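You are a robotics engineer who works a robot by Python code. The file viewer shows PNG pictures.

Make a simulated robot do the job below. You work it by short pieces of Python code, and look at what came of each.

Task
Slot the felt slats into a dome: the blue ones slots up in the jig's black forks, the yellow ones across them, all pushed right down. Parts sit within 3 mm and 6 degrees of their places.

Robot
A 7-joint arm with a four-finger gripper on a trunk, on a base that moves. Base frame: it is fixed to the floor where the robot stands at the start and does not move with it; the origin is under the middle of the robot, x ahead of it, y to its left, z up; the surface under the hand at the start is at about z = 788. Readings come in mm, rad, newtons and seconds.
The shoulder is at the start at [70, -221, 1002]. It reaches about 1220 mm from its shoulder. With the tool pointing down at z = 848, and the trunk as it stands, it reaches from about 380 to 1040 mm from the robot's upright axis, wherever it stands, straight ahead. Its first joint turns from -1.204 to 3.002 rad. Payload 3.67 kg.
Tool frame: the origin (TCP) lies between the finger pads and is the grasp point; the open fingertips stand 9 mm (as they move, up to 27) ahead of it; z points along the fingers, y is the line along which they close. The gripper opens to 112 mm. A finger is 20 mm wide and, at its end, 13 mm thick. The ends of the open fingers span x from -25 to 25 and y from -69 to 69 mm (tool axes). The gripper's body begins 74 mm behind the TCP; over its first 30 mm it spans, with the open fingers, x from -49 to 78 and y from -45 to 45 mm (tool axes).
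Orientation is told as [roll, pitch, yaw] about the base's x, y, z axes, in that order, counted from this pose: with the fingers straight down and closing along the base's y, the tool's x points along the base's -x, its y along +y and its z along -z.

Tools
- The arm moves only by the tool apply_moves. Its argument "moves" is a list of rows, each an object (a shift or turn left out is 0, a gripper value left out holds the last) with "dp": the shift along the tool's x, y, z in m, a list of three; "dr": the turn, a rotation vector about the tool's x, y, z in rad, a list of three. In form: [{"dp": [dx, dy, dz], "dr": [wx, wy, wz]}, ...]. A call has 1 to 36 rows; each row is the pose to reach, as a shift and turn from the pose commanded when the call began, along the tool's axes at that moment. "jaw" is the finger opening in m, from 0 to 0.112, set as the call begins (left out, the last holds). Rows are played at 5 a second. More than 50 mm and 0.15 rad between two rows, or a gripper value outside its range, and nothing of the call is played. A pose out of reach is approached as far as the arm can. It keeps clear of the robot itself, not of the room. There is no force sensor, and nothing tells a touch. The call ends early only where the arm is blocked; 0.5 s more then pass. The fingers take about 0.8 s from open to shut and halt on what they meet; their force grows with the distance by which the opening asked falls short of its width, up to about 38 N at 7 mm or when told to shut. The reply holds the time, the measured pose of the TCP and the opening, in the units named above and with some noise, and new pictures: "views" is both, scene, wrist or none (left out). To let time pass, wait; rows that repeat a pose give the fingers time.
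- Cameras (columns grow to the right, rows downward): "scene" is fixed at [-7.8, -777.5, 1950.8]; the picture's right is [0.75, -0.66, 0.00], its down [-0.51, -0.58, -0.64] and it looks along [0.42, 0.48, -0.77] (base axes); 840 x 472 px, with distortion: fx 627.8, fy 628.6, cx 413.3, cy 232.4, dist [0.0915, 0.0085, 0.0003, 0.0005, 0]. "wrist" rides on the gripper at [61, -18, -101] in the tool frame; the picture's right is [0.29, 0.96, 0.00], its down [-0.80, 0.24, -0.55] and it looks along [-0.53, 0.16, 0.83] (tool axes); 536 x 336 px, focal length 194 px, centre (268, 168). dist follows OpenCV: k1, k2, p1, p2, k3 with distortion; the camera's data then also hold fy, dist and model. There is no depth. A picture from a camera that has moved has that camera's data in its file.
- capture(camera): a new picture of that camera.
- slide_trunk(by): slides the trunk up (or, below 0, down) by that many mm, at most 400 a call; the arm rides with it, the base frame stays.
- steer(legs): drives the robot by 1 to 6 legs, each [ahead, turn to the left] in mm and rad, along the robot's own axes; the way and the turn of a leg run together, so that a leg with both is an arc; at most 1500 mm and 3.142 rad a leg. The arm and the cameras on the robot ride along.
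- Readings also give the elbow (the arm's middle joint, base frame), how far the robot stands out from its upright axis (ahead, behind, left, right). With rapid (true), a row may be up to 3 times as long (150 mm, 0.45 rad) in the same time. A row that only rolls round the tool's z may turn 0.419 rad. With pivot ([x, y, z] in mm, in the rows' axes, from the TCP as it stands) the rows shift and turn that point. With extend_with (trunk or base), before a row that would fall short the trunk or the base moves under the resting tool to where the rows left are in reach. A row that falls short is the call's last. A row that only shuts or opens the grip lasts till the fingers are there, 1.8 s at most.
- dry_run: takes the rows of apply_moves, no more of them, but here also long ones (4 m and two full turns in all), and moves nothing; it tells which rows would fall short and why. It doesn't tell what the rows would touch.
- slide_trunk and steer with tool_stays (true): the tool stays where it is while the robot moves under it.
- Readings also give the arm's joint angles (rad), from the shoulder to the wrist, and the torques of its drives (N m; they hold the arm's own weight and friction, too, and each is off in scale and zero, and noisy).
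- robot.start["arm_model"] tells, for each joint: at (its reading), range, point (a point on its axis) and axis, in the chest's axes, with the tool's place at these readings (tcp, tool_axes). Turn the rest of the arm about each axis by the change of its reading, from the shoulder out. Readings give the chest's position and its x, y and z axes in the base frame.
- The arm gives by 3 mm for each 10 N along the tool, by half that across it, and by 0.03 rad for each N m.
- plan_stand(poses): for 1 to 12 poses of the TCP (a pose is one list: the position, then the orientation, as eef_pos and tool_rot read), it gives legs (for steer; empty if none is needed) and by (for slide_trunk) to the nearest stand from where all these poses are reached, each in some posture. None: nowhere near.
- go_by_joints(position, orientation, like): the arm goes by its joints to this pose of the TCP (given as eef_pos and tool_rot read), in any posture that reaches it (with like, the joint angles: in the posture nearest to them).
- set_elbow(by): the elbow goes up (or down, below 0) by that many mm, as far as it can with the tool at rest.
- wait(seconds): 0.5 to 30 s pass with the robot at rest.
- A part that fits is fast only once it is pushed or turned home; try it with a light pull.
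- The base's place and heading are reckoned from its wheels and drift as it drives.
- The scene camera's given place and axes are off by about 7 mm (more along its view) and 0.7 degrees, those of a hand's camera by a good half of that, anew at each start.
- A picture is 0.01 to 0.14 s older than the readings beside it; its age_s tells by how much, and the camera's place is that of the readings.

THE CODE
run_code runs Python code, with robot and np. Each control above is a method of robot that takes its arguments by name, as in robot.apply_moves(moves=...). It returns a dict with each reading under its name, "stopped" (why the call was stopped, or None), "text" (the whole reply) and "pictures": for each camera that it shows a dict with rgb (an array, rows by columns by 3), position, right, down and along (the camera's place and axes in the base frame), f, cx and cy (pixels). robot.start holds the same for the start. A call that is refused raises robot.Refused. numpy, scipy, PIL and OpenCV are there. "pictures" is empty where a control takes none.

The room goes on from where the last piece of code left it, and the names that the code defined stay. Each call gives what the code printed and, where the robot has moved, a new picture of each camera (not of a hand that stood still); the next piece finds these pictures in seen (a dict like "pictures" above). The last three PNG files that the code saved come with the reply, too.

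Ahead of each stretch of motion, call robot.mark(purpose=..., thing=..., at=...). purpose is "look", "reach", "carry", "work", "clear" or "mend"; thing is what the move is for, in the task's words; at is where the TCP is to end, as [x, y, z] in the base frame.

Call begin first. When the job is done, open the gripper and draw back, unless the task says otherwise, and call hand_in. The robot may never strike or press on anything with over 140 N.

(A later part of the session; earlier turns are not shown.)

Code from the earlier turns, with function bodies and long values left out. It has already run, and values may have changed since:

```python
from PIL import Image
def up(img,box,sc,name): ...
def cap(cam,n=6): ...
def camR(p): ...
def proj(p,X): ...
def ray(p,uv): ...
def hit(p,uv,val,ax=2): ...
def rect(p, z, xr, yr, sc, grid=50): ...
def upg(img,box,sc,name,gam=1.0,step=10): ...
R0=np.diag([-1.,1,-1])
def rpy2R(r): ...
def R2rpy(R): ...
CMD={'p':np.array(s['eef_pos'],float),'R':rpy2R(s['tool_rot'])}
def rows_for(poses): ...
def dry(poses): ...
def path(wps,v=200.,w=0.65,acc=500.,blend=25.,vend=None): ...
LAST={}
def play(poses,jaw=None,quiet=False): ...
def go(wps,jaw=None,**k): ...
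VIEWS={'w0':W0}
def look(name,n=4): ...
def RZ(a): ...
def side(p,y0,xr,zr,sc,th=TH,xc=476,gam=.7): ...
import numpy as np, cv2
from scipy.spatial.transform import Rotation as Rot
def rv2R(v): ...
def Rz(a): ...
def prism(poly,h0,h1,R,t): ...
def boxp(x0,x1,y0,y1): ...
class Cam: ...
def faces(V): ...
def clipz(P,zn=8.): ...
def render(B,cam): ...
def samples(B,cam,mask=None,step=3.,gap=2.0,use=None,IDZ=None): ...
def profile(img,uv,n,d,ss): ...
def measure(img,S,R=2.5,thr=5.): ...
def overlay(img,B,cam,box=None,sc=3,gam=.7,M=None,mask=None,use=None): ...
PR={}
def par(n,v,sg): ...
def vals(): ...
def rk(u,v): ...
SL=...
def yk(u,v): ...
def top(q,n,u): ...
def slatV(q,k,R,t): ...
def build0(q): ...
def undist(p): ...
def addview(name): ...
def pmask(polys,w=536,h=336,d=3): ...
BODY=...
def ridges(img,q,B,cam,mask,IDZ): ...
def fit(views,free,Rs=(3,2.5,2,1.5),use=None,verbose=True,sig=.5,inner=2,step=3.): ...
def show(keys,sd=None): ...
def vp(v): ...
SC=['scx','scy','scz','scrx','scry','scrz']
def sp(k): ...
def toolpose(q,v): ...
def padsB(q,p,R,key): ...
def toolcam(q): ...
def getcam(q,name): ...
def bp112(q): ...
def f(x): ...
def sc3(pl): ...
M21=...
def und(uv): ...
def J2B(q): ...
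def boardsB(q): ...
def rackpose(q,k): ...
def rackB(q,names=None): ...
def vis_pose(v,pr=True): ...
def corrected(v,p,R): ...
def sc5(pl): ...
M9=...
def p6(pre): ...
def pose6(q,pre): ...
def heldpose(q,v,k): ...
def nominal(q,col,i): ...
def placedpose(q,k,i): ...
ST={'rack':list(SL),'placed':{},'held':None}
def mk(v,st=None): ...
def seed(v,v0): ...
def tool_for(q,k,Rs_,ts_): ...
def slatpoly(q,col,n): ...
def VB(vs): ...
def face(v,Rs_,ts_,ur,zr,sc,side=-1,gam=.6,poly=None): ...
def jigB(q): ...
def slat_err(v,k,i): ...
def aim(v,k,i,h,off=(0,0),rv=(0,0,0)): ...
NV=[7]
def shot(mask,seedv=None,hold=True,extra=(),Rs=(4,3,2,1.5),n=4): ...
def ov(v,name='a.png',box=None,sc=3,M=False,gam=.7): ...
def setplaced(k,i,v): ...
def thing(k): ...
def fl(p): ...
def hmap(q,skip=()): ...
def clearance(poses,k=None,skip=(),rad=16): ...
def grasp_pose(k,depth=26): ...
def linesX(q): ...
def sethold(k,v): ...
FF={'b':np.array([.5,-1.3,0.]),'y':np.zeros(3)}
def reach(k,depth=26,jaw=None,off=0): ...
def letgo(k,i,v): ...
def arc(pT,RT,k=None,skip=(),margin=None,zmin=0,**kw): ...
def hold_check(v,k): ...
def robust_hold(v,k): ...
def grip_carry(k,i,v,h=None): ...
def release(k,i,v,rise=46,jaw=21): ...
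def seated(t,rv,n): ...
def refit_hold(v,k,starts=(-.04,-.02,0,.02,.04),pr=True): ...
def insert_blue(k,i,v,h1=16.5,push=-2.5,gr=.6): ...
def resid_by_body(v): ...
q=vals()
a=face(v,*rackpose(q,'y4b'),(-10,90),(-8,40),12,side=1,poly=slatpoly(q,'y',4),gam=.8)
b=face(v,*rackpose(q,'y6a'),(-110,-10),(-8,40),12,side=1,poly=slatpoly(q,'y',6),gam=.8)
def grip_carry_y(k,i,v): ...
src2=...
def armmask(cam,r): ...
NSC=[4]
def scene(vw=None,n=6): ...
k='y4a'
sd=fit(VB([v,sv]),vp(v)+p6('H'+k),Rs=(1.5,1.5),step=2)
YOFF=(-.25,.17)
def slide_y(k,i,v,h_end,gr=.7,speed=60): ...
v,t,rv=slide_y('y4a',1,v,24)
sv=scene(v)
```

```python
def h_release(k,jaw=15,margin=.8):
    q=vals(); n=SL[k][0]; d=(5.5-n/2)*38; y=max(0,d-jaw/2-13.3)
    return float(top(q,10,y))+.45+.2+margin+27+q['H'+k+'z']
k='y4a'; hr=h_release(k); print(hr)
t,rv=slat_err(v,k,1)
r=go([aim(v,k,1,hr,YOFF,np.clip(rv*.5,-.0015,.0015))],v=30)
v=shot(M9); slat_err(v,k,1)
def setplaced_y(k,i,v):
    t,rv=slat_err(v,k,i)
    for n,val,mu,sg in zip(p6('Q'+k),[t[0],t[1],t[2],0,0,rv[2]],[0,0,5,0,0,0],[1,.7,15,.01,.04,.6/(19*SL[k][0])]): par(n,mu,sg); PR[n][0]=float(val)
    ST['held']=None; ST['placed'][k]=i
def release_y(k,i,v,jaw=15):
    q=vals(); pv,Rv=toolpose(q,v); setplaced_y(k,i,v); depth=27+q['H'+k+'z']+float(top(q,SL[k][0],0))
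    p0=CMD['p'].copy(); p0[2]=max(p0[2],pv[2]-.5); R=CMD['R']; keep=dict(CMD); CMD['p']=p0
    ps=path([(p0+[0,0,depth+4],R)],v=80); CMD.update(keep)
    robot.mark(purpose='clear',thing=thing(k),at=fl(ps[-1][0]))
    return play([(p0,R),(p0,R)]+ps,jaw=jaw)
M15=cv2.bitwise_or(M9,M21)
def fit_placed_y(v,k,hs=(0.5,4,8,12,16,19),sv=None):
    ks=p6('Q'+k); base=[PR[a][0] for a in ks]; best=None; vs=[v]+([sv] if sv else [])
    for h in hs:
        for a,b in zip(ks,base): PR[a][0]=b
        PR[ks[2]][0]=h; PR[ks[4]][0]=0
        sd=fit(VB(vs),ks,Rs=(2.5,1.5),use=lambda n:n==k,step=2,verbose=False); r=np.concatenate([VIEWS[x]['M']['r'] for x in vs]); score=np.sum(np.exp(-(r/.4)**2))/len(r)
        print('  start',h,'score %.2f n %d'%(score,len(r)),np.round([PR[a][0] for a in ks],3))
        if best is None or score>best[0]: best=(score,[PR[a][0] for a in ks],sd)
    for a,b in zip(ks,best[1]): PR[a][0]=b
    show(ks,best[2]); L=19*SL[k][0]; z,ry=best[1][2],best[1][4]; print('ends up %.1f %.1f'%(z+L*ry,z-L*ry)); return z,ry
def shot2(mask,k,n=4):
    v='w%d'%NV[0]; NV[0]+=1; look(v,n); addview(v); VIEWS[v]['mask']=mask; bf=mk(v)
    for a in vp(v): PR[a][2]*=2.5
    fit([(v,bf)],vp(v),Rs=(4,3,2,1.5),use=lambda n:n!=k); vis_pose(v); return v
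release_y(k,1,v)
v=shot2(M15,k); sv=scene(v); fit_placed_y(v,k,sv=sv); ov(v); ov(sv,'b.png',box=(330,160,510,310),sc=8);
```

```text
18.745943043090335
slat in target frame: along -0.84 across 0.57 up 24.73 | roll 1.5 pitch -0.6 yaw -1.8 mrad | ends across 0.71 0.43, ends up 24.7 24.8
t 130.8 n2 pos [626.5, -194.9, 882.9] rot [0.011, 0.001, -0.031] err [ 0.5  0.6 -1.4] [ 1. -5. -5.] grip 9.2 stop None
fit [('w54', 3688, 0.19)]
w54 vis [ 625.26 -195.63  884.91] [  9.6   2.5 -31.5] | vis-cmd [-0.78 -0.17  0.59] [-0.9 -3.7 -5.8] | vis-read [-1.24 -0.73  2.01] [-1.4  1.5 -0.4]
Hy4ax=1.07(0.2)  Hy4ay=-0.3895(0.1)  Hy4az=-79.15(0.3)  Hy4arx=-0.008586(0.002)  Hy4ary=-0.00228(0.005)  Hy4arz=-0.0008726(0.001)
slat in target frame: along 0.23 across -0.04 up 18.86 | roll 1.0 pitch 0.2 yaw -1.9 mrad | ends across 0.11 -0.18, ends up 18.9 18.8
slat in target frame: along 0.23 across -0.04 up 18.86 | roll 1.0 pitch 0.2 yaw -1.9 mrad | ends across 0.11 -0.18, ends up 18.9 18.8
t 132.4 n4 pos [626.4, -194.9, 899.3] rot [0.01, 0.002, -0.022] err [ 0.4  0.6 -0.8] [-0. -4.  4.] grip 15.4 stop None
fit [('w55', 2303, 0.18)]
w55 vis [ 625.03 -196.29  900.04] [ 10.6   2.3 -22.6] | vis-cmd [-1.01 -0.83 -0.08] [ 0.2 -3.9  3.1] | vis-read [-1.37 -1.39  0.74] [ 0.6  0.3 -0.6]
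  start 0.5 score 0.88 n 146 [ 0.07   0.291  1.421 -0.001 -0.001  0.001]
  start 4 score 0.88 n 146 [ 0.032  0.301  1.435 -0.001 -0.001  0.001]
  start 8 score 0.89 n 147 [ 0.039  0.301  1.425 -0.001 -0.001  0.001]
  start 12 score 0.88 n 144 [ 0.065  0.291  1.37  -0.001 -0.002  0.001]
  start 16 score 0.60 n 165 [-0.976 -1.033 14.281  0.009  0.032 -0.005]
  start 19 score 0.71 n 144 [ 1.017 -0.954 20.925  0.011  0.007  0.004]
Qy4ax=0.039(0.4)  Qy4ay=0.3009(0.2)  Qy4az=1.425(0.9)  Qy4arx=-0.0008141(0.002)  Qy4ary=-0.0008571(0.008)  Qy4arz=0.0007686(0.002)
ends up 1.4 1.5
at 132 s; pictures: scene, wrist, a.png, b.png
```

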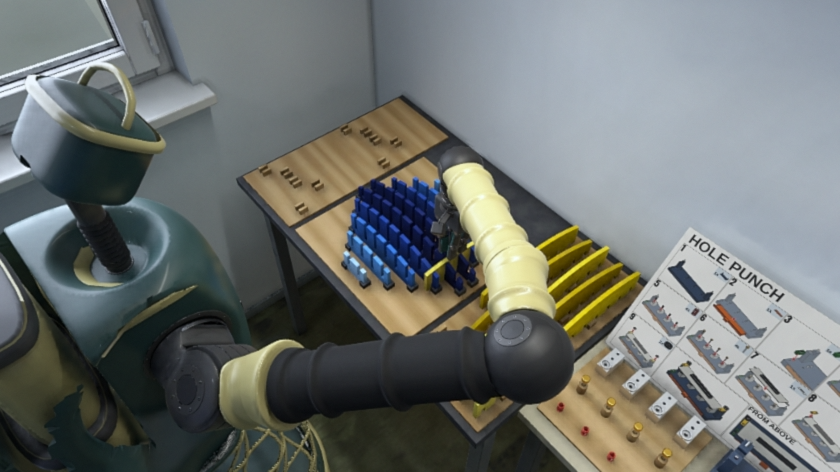

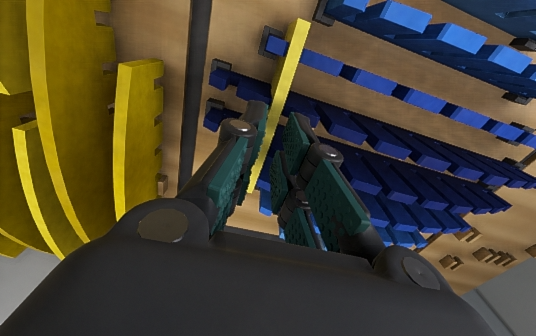

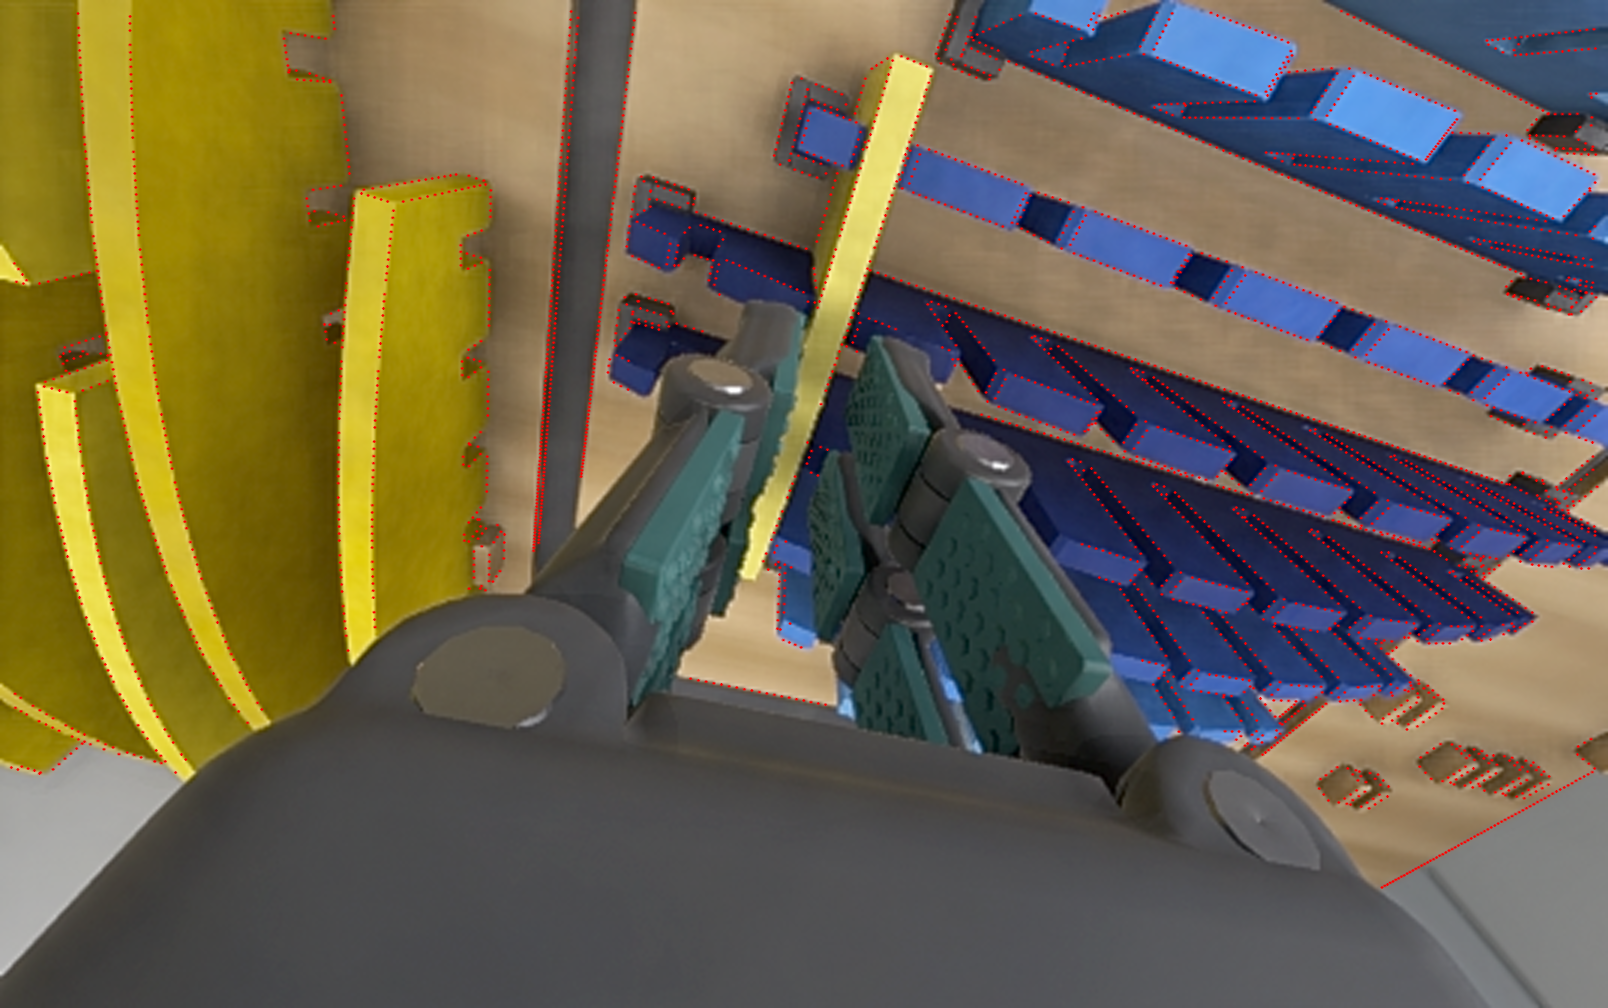

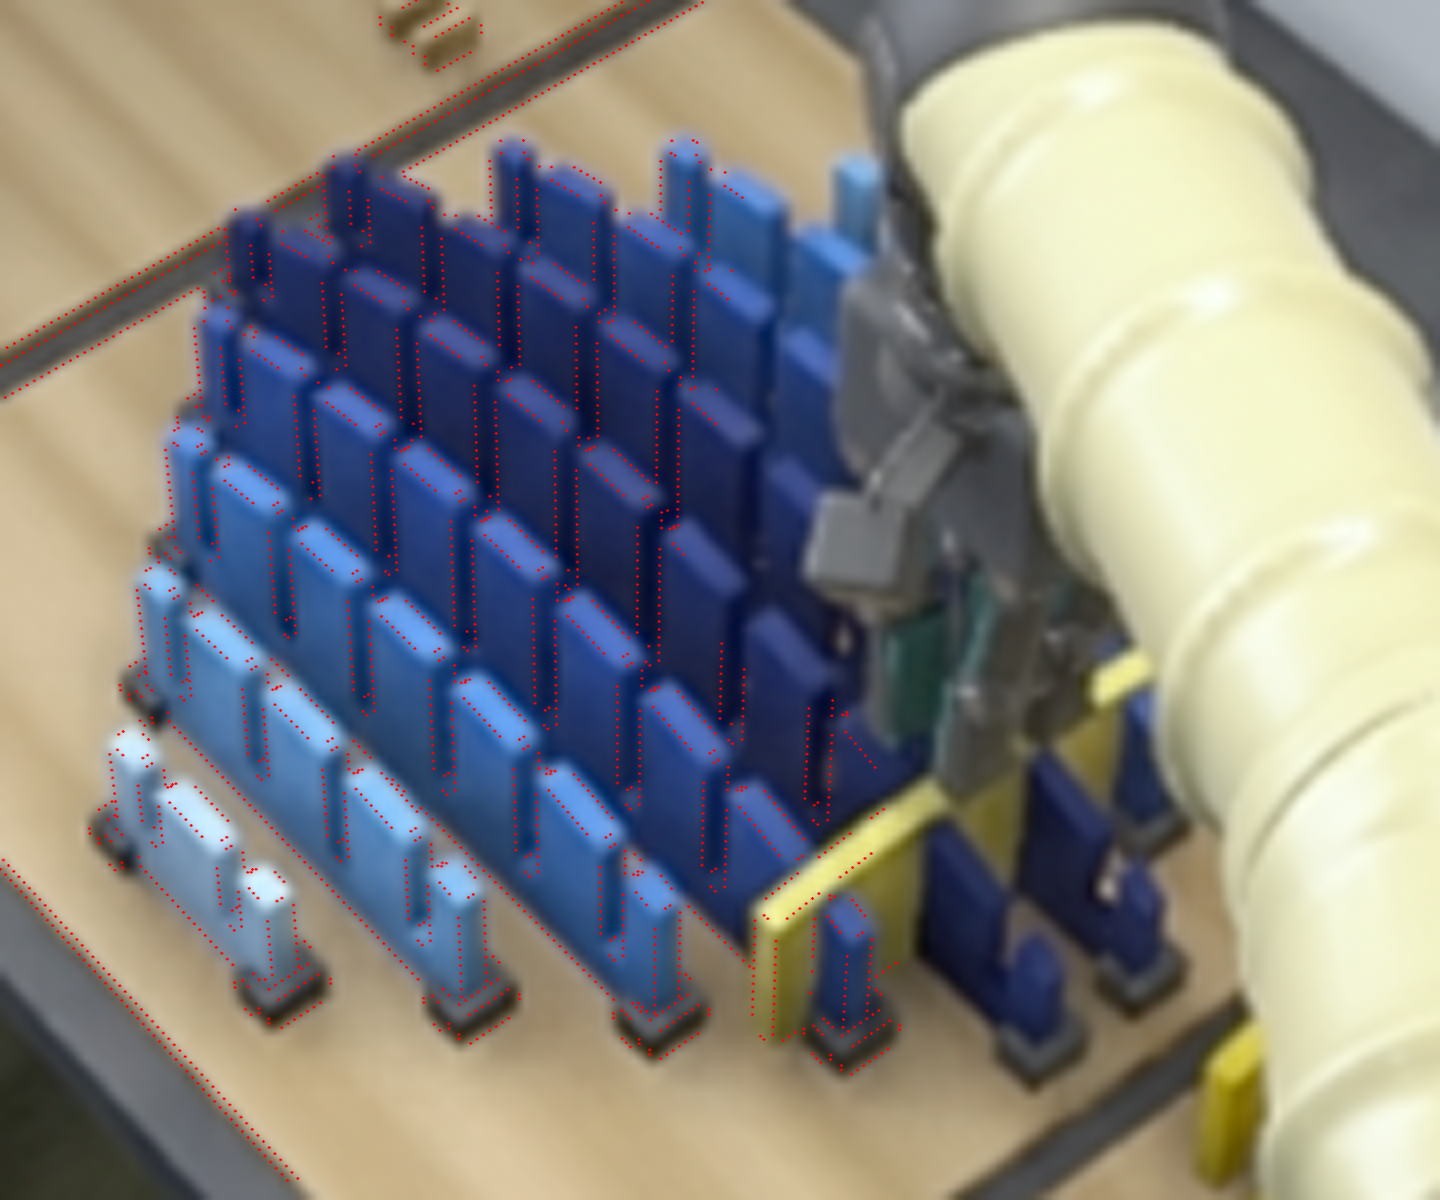

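```python
M0=pmask([BODY,sc3([(535,598),(680,425),(690,370),(745,360),(765,305),(830,305),(870,335),(915,350),(935,420),(1010,450),(1015,500),(1165,740),(1120,810),(625,720)])],d=4)
SHIFT={2:9.5,4:9.5,6:9.,8:7.,10:0.}
def press_y(k,i,v,force=4.,u=0.):
    q=vals(); n=SL[k][0]; Rn,tn=nominal(q,'y',i); s_=SHIFT[n]*(1 if i>4 else -1); zt=float(top(q,n,max(0,abs(u)-25) if abs(u)>25 else 5))+.45+25.4
    pv,Rv=toolpose(q,v); Rg=Rn@R0
    def P(z): return corrected(v,tn+Rn@[u,s_,z],Rg)[0],CMD['R']
    z0=pv[2]-tn[2]; robot.mark(purpose='work',thing=thing(k),at=fl(tn+Rn@[u,s_,zt]))
    a=P(z0-min(3,max(0,z0-zt-6))); keep=dict(CMD); CMD['p'],CMD['R']=a; ps=path([P(zt-force)],v=50,acc=250); CMD.update(keep)
    half=((CMD['p']+a[0])/2,CMD['R'])
    play([half,a]+ps,jaw=0); v=shot2(M0,k); p,R=toolpose(vals(),v); d=Rn.T@(p-tn)
    print('TCP in slat frame',d.round(2),'-> tip above seated top %.2f'%(d[2]-zt),LAST['joint torques']); return v,d[2]-zt
v,dz=press_y('y4a',1,v); ov(v); sv=scene(v); ov(sv,'b.png',box=(330,160,510,310),sc=8);
```

```text
t 134.0 n6 pos [627.1, -202.8, 877.1] rot [0.012, 0.002, -0.02] err [0.5 1.1 4.4] [ 2. -4.  6.] grip 0.0 stop None
fit [('w56', 2209, 0.19)]
w56 vis [ 625.7  -203.6   877.15] [ 12.2   2.3 -22.5] | vis-cmd [-0.93  0.31  4.49] [ 1.8 -3.9  3.1] | vis-read [-1.4  -0.8   0.05] [ 0.2  0.3 -2.5]
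TCP in slat frame [ 0.04 -8.36 90.25] -> tip above seated top 0.57 [27.5, -11.53, 12.68, -4.54, -0.1, 0.17, -0.09]
at 134 s; pictures: scene, wrist, a.png, b.png
```

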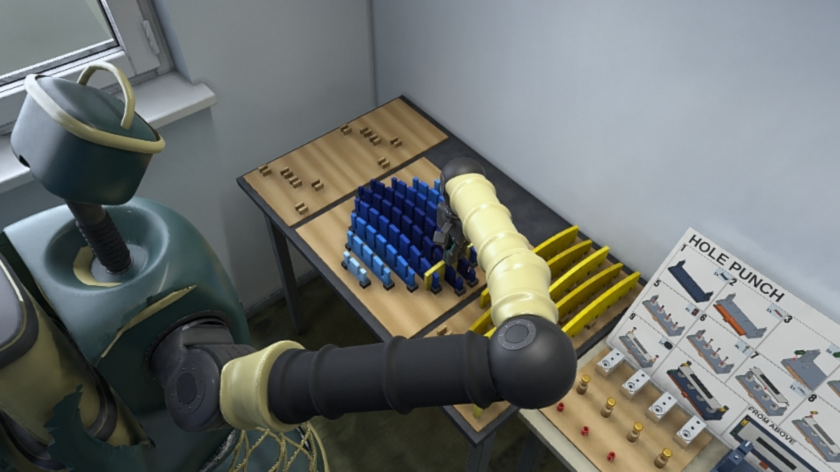

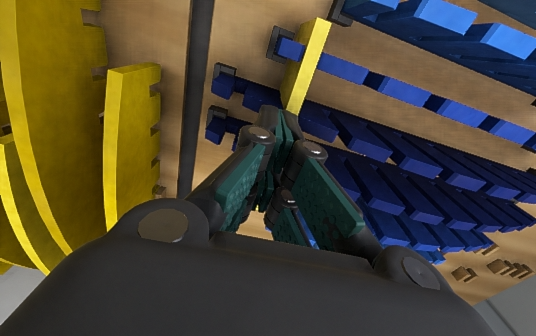

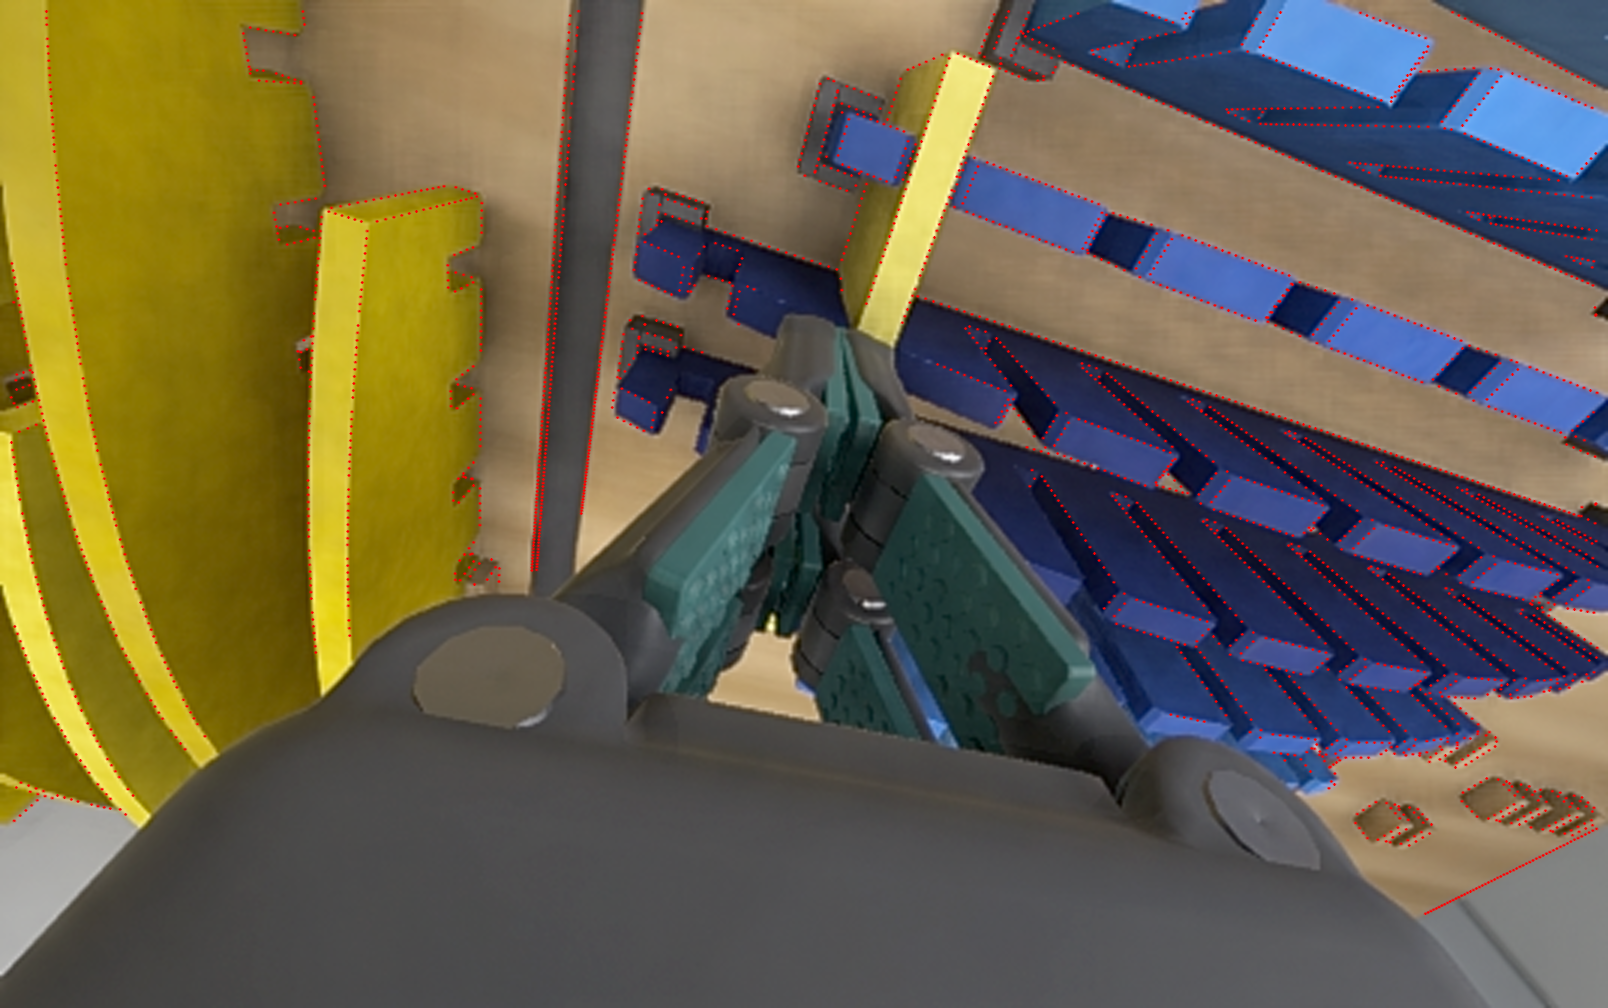

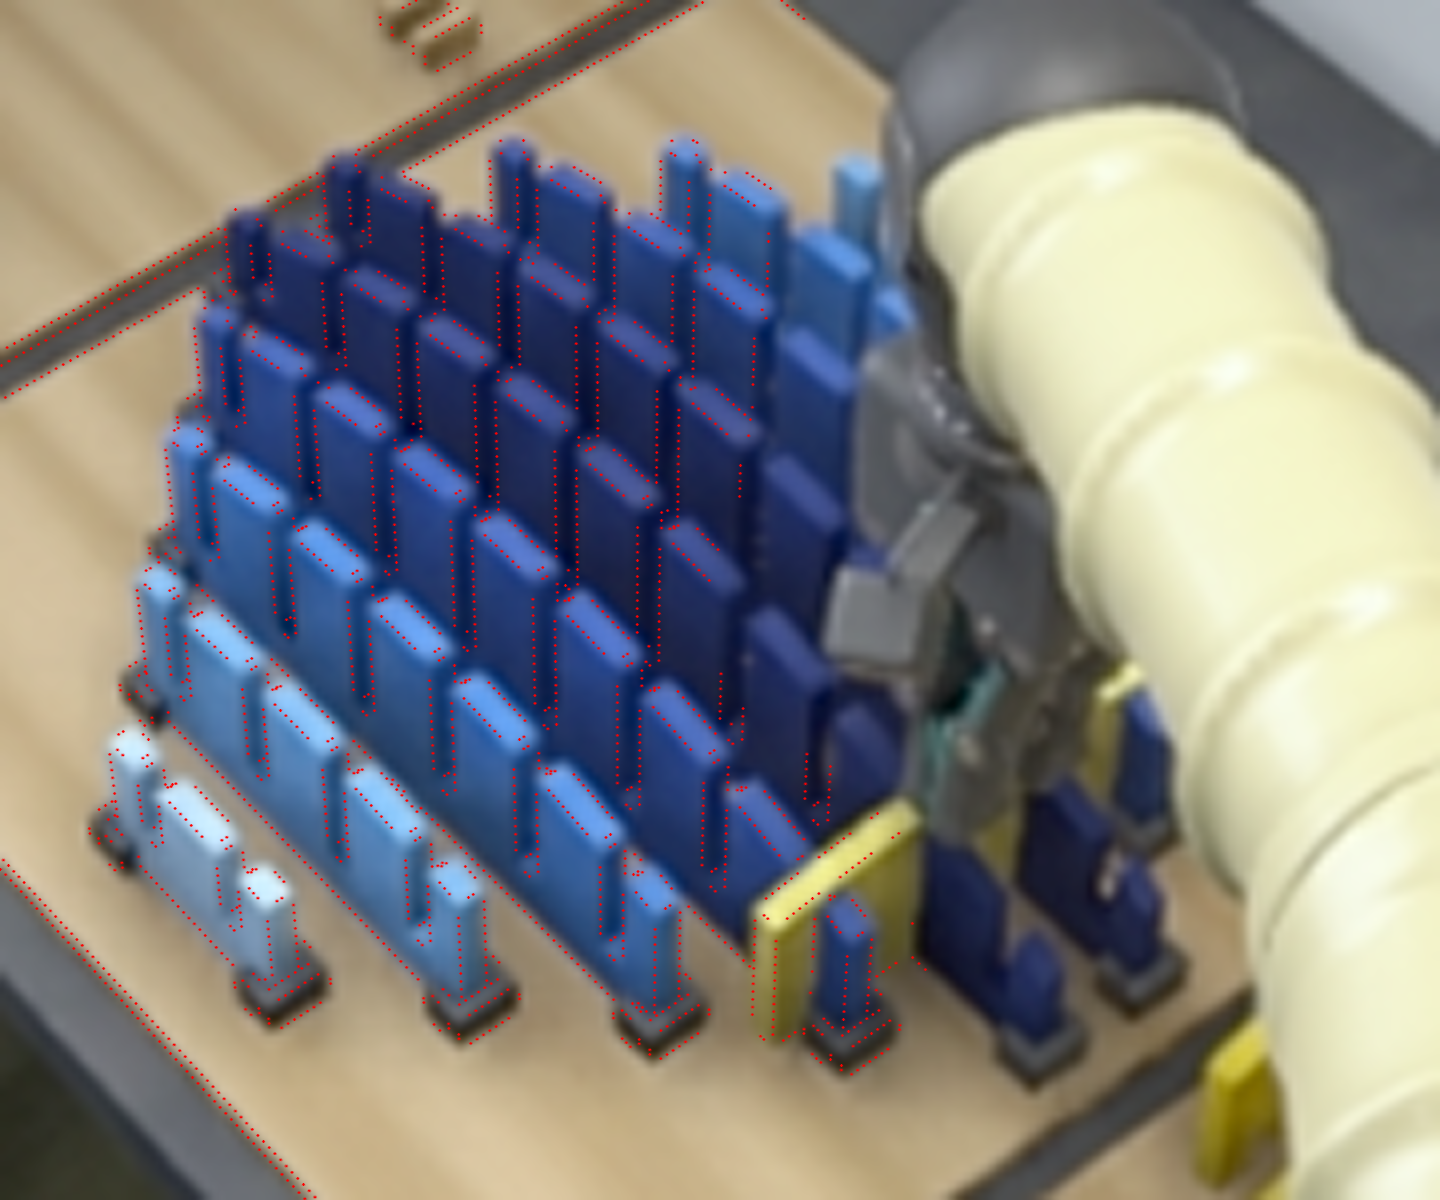

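```python
def clear_y(k,v,rise=24):
    pv,Rv=toolpose(vals(),v); p=CMD['p'].copy(); p[2]=pv[2]+rise
    robot.mark(purpose='clear',thing=thing(k),at=fl(p)); go([(p,CMD['R'])],v=150)
    v=shot2(M0,k); 
    for a,mu,sg in zip(p6('Q'+k),[0,.15,.5,0,0,0],[.6,.5,.6,.006,.003,.6/(19*SL[k][0])]): PR[a][1]=mu; PR[a][2]=sg
    PR['Q'+k+'z'][0]=.5; PR['Q'+k+'ry'][0]=0
    sd=fit(VB([v]),p6('Q'+k),Rs=(2,1.5),use=lambda n:n==k,step=2); show(p6('Q'+k)); return v
def robust_hold_y(v,k):
    sv=scene(v); fit(VB([sv]),SC,Rs=(1.5,1.5),use=lambda n:n!=k,verbose=False)
    ks=p6('H'+k); base=[PR[a][1] for a in ks]; best=None
    for a,sg in zip(ks,[2,.8,1.5,.015,.03,.004]): PR[a][2]=sg
    for s_ in (0,-.015,.015,-.035,.035):
        for a,b in zip(ks,base): PR[a][0]=b
        PR[ks[4]][0]+=s_; PR[ks[0]][0]+=s_*(base[2]+20)
        sd=fit(VB([v,sv]),ks,Rs=(2.5,1.5,1.5),use=lambda n:n==k,step=1.5,verbose=False); r=np.concatenate([VIEWS[x]['M']['r'] for x in (v,sv)]); score=np.mean(np.exp(-(r/.35)**2))
        print('  start',s_,'score %.3f n %d/%d'%(score,len(VIEWS[v]['M']['r']),len(VIEWS[sv]['M']['r'])),np.round([PR[a][0] for a in ks],4))
        if best is None or score>best[0]+.01: best=(score,[PR[a][0] for a in ks],sd)
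    for a,b in zip(ks,best[1]): PR[a][0]=b
    show(ks,best[2]); print('prior',np.round(base,4)); VIEWS[v]['sv']=sv; return sv
def grip_carry_y(k,i,v):
    sethold(k,v); n=SL[k][0]
    robot.mark(purpose='reach',thing=thing(k),at=fl(CMD['p'])); r=play([(CMD['p'],CMD['R'])],jaw=0)
    assert 6<r['grip_width']<11
    q=vals(); Rn,tn=nominal(q,'y',i); pT,RT=tool_for(q,k,Rn,tn); h=float(top(q,n,0))+11+n*.3
    robot.mark(purpose='carry',thing=thing(k),at=fl(pT+[0,0,16]))
    pH=pT+[0,0,h]-FF['y']
    for z in np.arange(pH[2]+20,1100,5):
        ps=path([(np.r_[CMD['p'][:2],z],CMD['R']),(np.r_[pH[:2],z],RT),(pH,RT)],blend=32,vend=200,v=170)
        c=np.array(clearance(ps,k,rad=22)); far=np.array([np.linalg.norm(p[:2]-pH[:2])>8 for p,R in ps])
        if c[far].min()>=24: break
    t=dry(ps); print(len(ps),'top',z.round(),t); assert t.startswith('every row')
    play(ps); v=shot(M9,hold=False); robust_hold_y(v,k); slat_err(v,k,i); return v
def reach(k,depth=26,jaw=None,off=0):
    pT,RT=grasp_pose(k,depth); pT=pT+RT@R0@[off,0,0]; ps=arc(pT,RT,skip=(k,),zmin=pT[2]+depth+36,vend=250)
    t=dry(ps); assert t.startswith('every row'),t
    robot.mark(purpose='reach',thing=thing(k),at=fl(pT)); play(ps,jaw)
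    v=shot(M21,extra=sp(k)); show(sp(k)); q=vals(); p,R=toolpose(q,v); Rs_,ts_=rackpose(q,k); e=(R@R0).T@(ts_-p)
    print('slat in hand frame',e.round(2),(Rot.from_matrix((R@R0).T@Rs_).as_rotvec()*1000).round(1),'elbow',LAST['elbow']); VIEWS[v]['e']=e; return v
FF['y']=np.array([-.5,-.2,0]); YOFF=(0,.17)
v=clear_y('y4a',v)
v=reach('y10a',depth=14,jaw=21); assert abs(VIEWS[v]['e'][1])<1.8
v=grip_carry_y('y10a',4,v); ov(v); ov(VIEWS[v]['sv'],'b.png',box=(310,140,510,310),sc=7);
```

```text
t 134.9 n3 pos [626.3, -203.8, 902.2] rot [0.01, 0.002, -0.022] err [-0.3  0.1  1. ] [-0. -4.  4.] grip 0.0 stop None
fit [('w57', 2213, 0.18)]
w57 vis [ 625.63 -204.15  901.43] [ 10.8   2.9 -23. ] | vis-cmd [-1.   -0.24  0.28] [ 0.4 -3.3  2.6] | vis-read [-0.67 -0.35 -0.77] [ 0.9  0.9 -1. ]
fit [('w57', 96, 0.09)]
Qy4ax=-0.006024  Qy4ay=0.2155  Qy4az=0.7729  Qy4arx=-0.001016  Qy4ary=-0.0006337  Qy4arz=-0.0005125
t 137.1 n9 pos [723.5, -357.0, 882.7] rot [0.002, 0.004, -0.032] err [ 1.4 -1.8 -1.5] [ 2.  4. -1.] grip 20.7 stop None
fit [('w58', 2711, 0.2)]
w58 vis [ 721.5  -356.8   883.82] [  3.5   3.2 -30.6] | vis-cmd [-0.65 -1.55 -0.35] [3.6 3.1 0.4] | vis-read [-2.    0.2   1.12] [ 1.5 -0.9  1.4]
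y10ax=101.02  y10ay=-290.16  y10ath=-0.0002124
slat in hand frame [  0.87   1.07 -96.84] [-3.5 -3.2 -0.1] elbow [336.5, -629.2, 1192.7]
t 137.7 n1 pos [723.0, -355.7, 883.9] rot [0.002, 0.004, -0.032] err [ 0.9 -0.5 -0.3] [ 2.  4. -1.] grip 9.5 stop None
15 top 1002.0 every row is in reach
t 141.2 n15 pos [630.4, -79.5, 981.9] rot [0.002, 0.004, -0.032] err [ 1.1  1.6 -0.2] [ 2.  1. -4.] grip 9.5 stop None
fit [('w59', 3418, 0.16)]
w59 vis [629.06 -80.78 982.46] [  1.9   4.1 -30.7] | vis-cmd [-0.27  0.3   0.32] [ 2.   0.9 -2.2] | vis-read [-1.34 -1.28  0.56] [-0.1  0.1  1.3]
  start 0 score 0.769 n 251/109 [  0.6865   0.9599 -96.6667   0.0114  -0.0061  -0.0012]
  start -0.015 score 0.775 n 251/106 [  0.9464   0.9672 -96.6658   0.0115  -0.0057  -0.0012]
  start 0.015 score 0.772 n 251/110 [  0.8151   0.9627 -96.6743   0.0114  -0.0055  -0.0011]
  start -0.035 score 0.767 n 257/110 [  0.751    0.9774 -96.6947   0.0116  -0.0057  -0.0012]
  start 0.035 score 0.768 n 251/110 [  0.7565   0.9626 -96.6271   0.0115  -0.0064  -0.0013]
Hy10ax=0.6865(0.5)  Hy10ay=0.9599(0.1)  Hy10az=-96.67(0.5)  Hy10arx=0.01143(0.0009)  Hy10ary=-0.006105(0.005)  Hy10arz=-0.001206(0.001)
prior [  0.8683   0.     -96.8442   0.      -0.0032  -0.002 ]
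slat in target frame: along -0.05 across 1.65 up 98.90 | roll 13.4 pitch -2.0 yaw -1.5 mrad | ends across 1.93 1.37, ends up 98.5 99.3
at 141 s; pictures: scene, wrist, a.png, b.png
```

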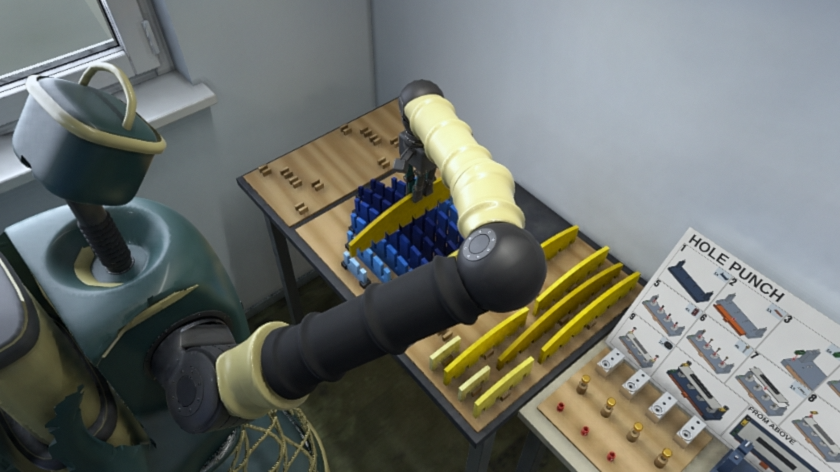

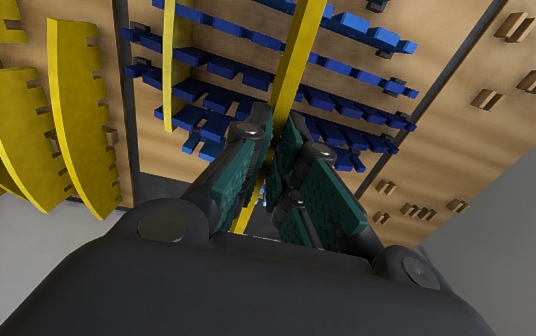

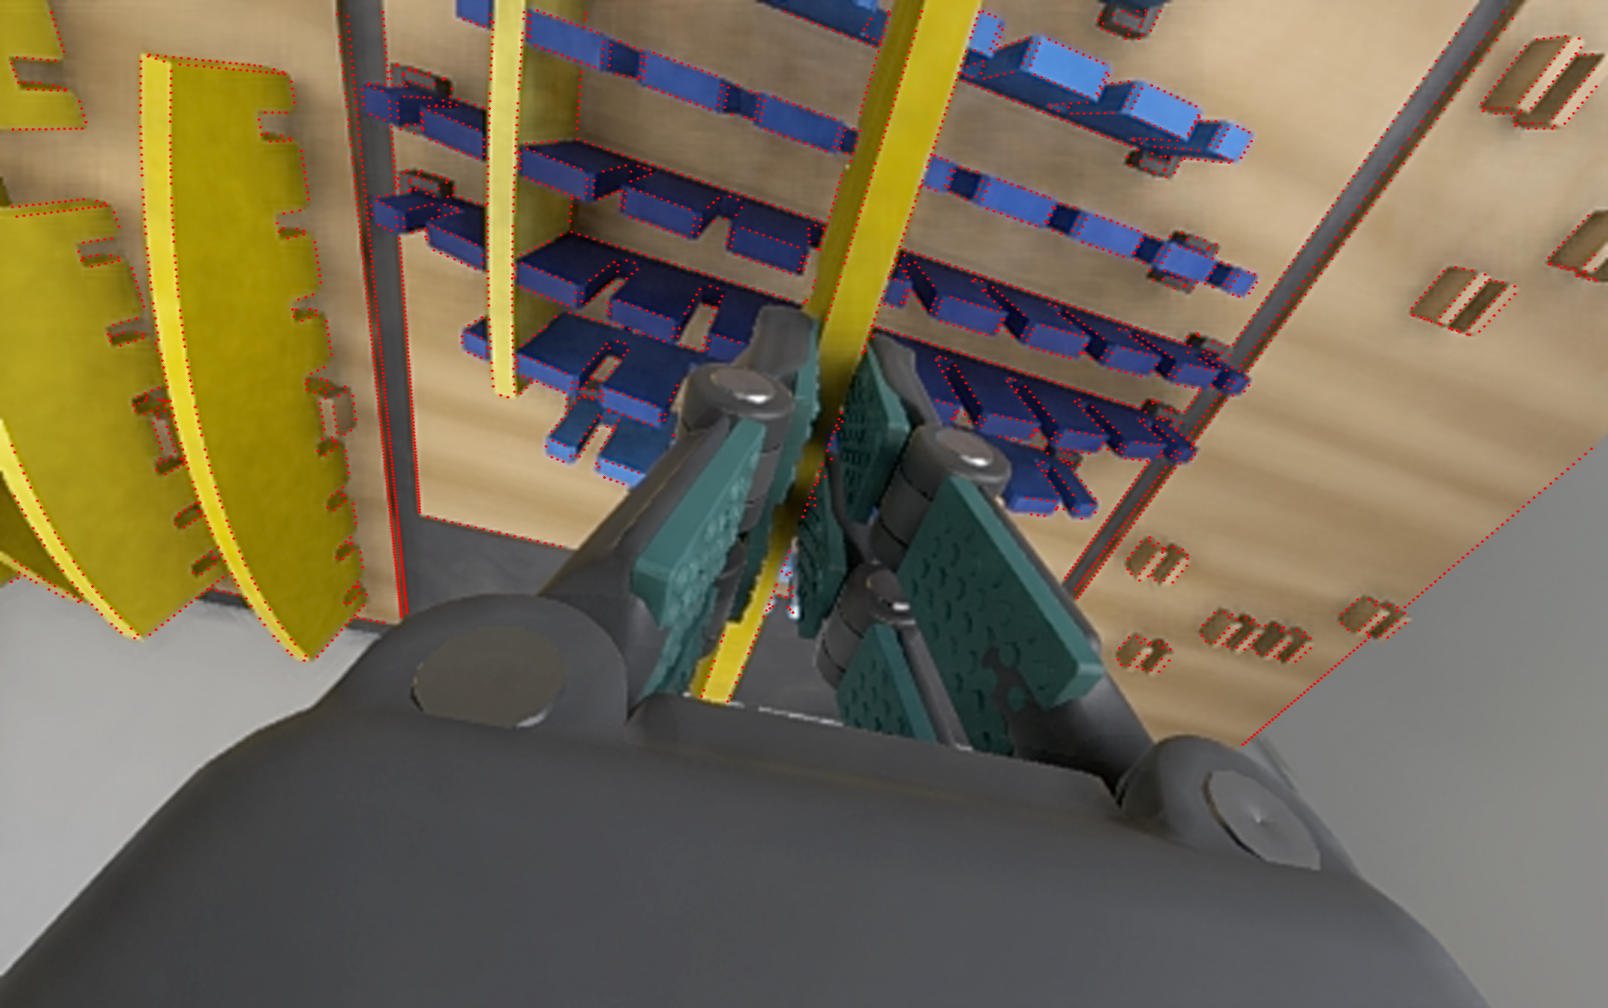

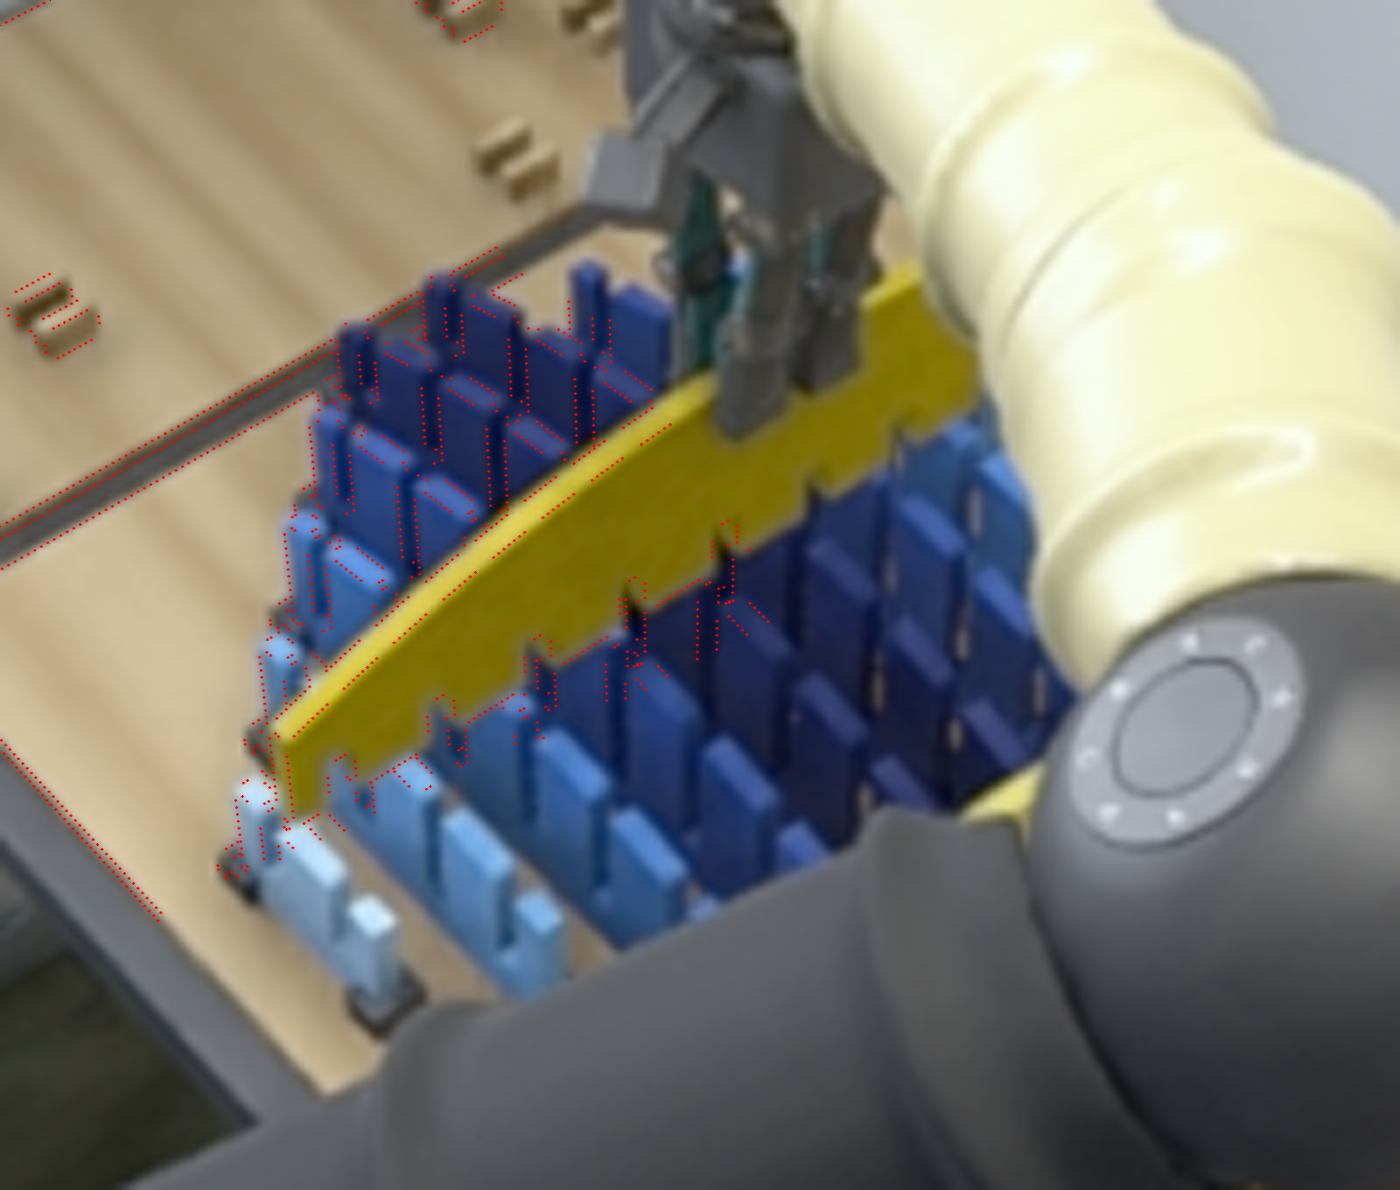

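```python
def slide_y(k,i,v,h_end,gr=.7,speed=60):
    t,rv=slat_err(v,k,i); keepr=np.clip(rv*(1-gr),-.0015,.0015); n=SL[k][0]; q=vals()
    h1=min(t[2]-1,float(top(q,n,0))+6+n*.1); a=aim(v,k,i,h1,YOFF,keepr); b=aim(v,k,i,h_end,YOFF,keepr)
    robot.mark(purpose='carry',thing=thing(k),at=fl(b[0]))
    keep=dict(CMD); CMD['p'],CMD['R']=a; ps=path([b],v=speed,acc=250); CMD.update(keep)
    play([a]+ps); v=shot(M9,hold=False); sv=scene(v); VIEWS[v]['sv']=sv; fit(VB([sv]),SC,Rs=(1.5,),use=lambda n:n!=k,verbose=False)
    sd=fit(VB([v,sv]),p6('H'+k),Rs=(2.5,1.5,1.5),use=lambda n:n==k,step=1.5); show(p6('H'+k),sd)
    t,rv=slat_err(v,k,i); print(LAST['joint torques']); return v,t,rv
k='y10a'; v,t,rv=slide_y(k,4,v,24); ov(v); ov(VIEWS[v]['sv'],'b.png',box=(310,140,510,310),sc=7);
```

```text
slat in target frame: along -0.05 across 1.65 up 98.90 | roll 13.4 pitch -2.0 yaw -1.5 mrad | ends across 1.93 1.37, ends up 98.5 99.3
t 143.1 n8 pos [628.7, -79.4, 906.9] rot [-0.01, 0.002, -0.031] err [-0.8  2.  -0.4] [ 2. -3. -4.] grip 9.5 stop None
fit [('w60', 3861, 0.18)]
w60 vis [628.34 -81.03 908.02] [ -9.6   4.6 -31.6] | vis-cmd [-1.17  0.39  0.77] [ 2.3 -0.1 -4.1] | vis-read [-0.36 -1.63  1.12] [ 0.5  2.6 -0.6]
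fit [('w60', 255, 0.07), ('s9', 56, 0.18)]
Hy10ax=1.064(2)  Hy10ay=0.8506(0.1)  Hy10az=-96.24(0.6)  Hy10arx=0.01116(0.001)  Hy10ary=-0.01739(0.009)  Hy10arz=-0.003044(0.001)
slat in target frame: along -0.44 across 0.16 up 24.87 | roll 1.5 pitch -12.8 yaw -4.1 mrad | ends across 0.94 -0.61, ends up 22.4 27.3
[35.58, -4.84, 17.65, -8.67, 0.0, -0.04, 0.06]
at 143 s; pictures: scene, wrist, a.png, b.png
```

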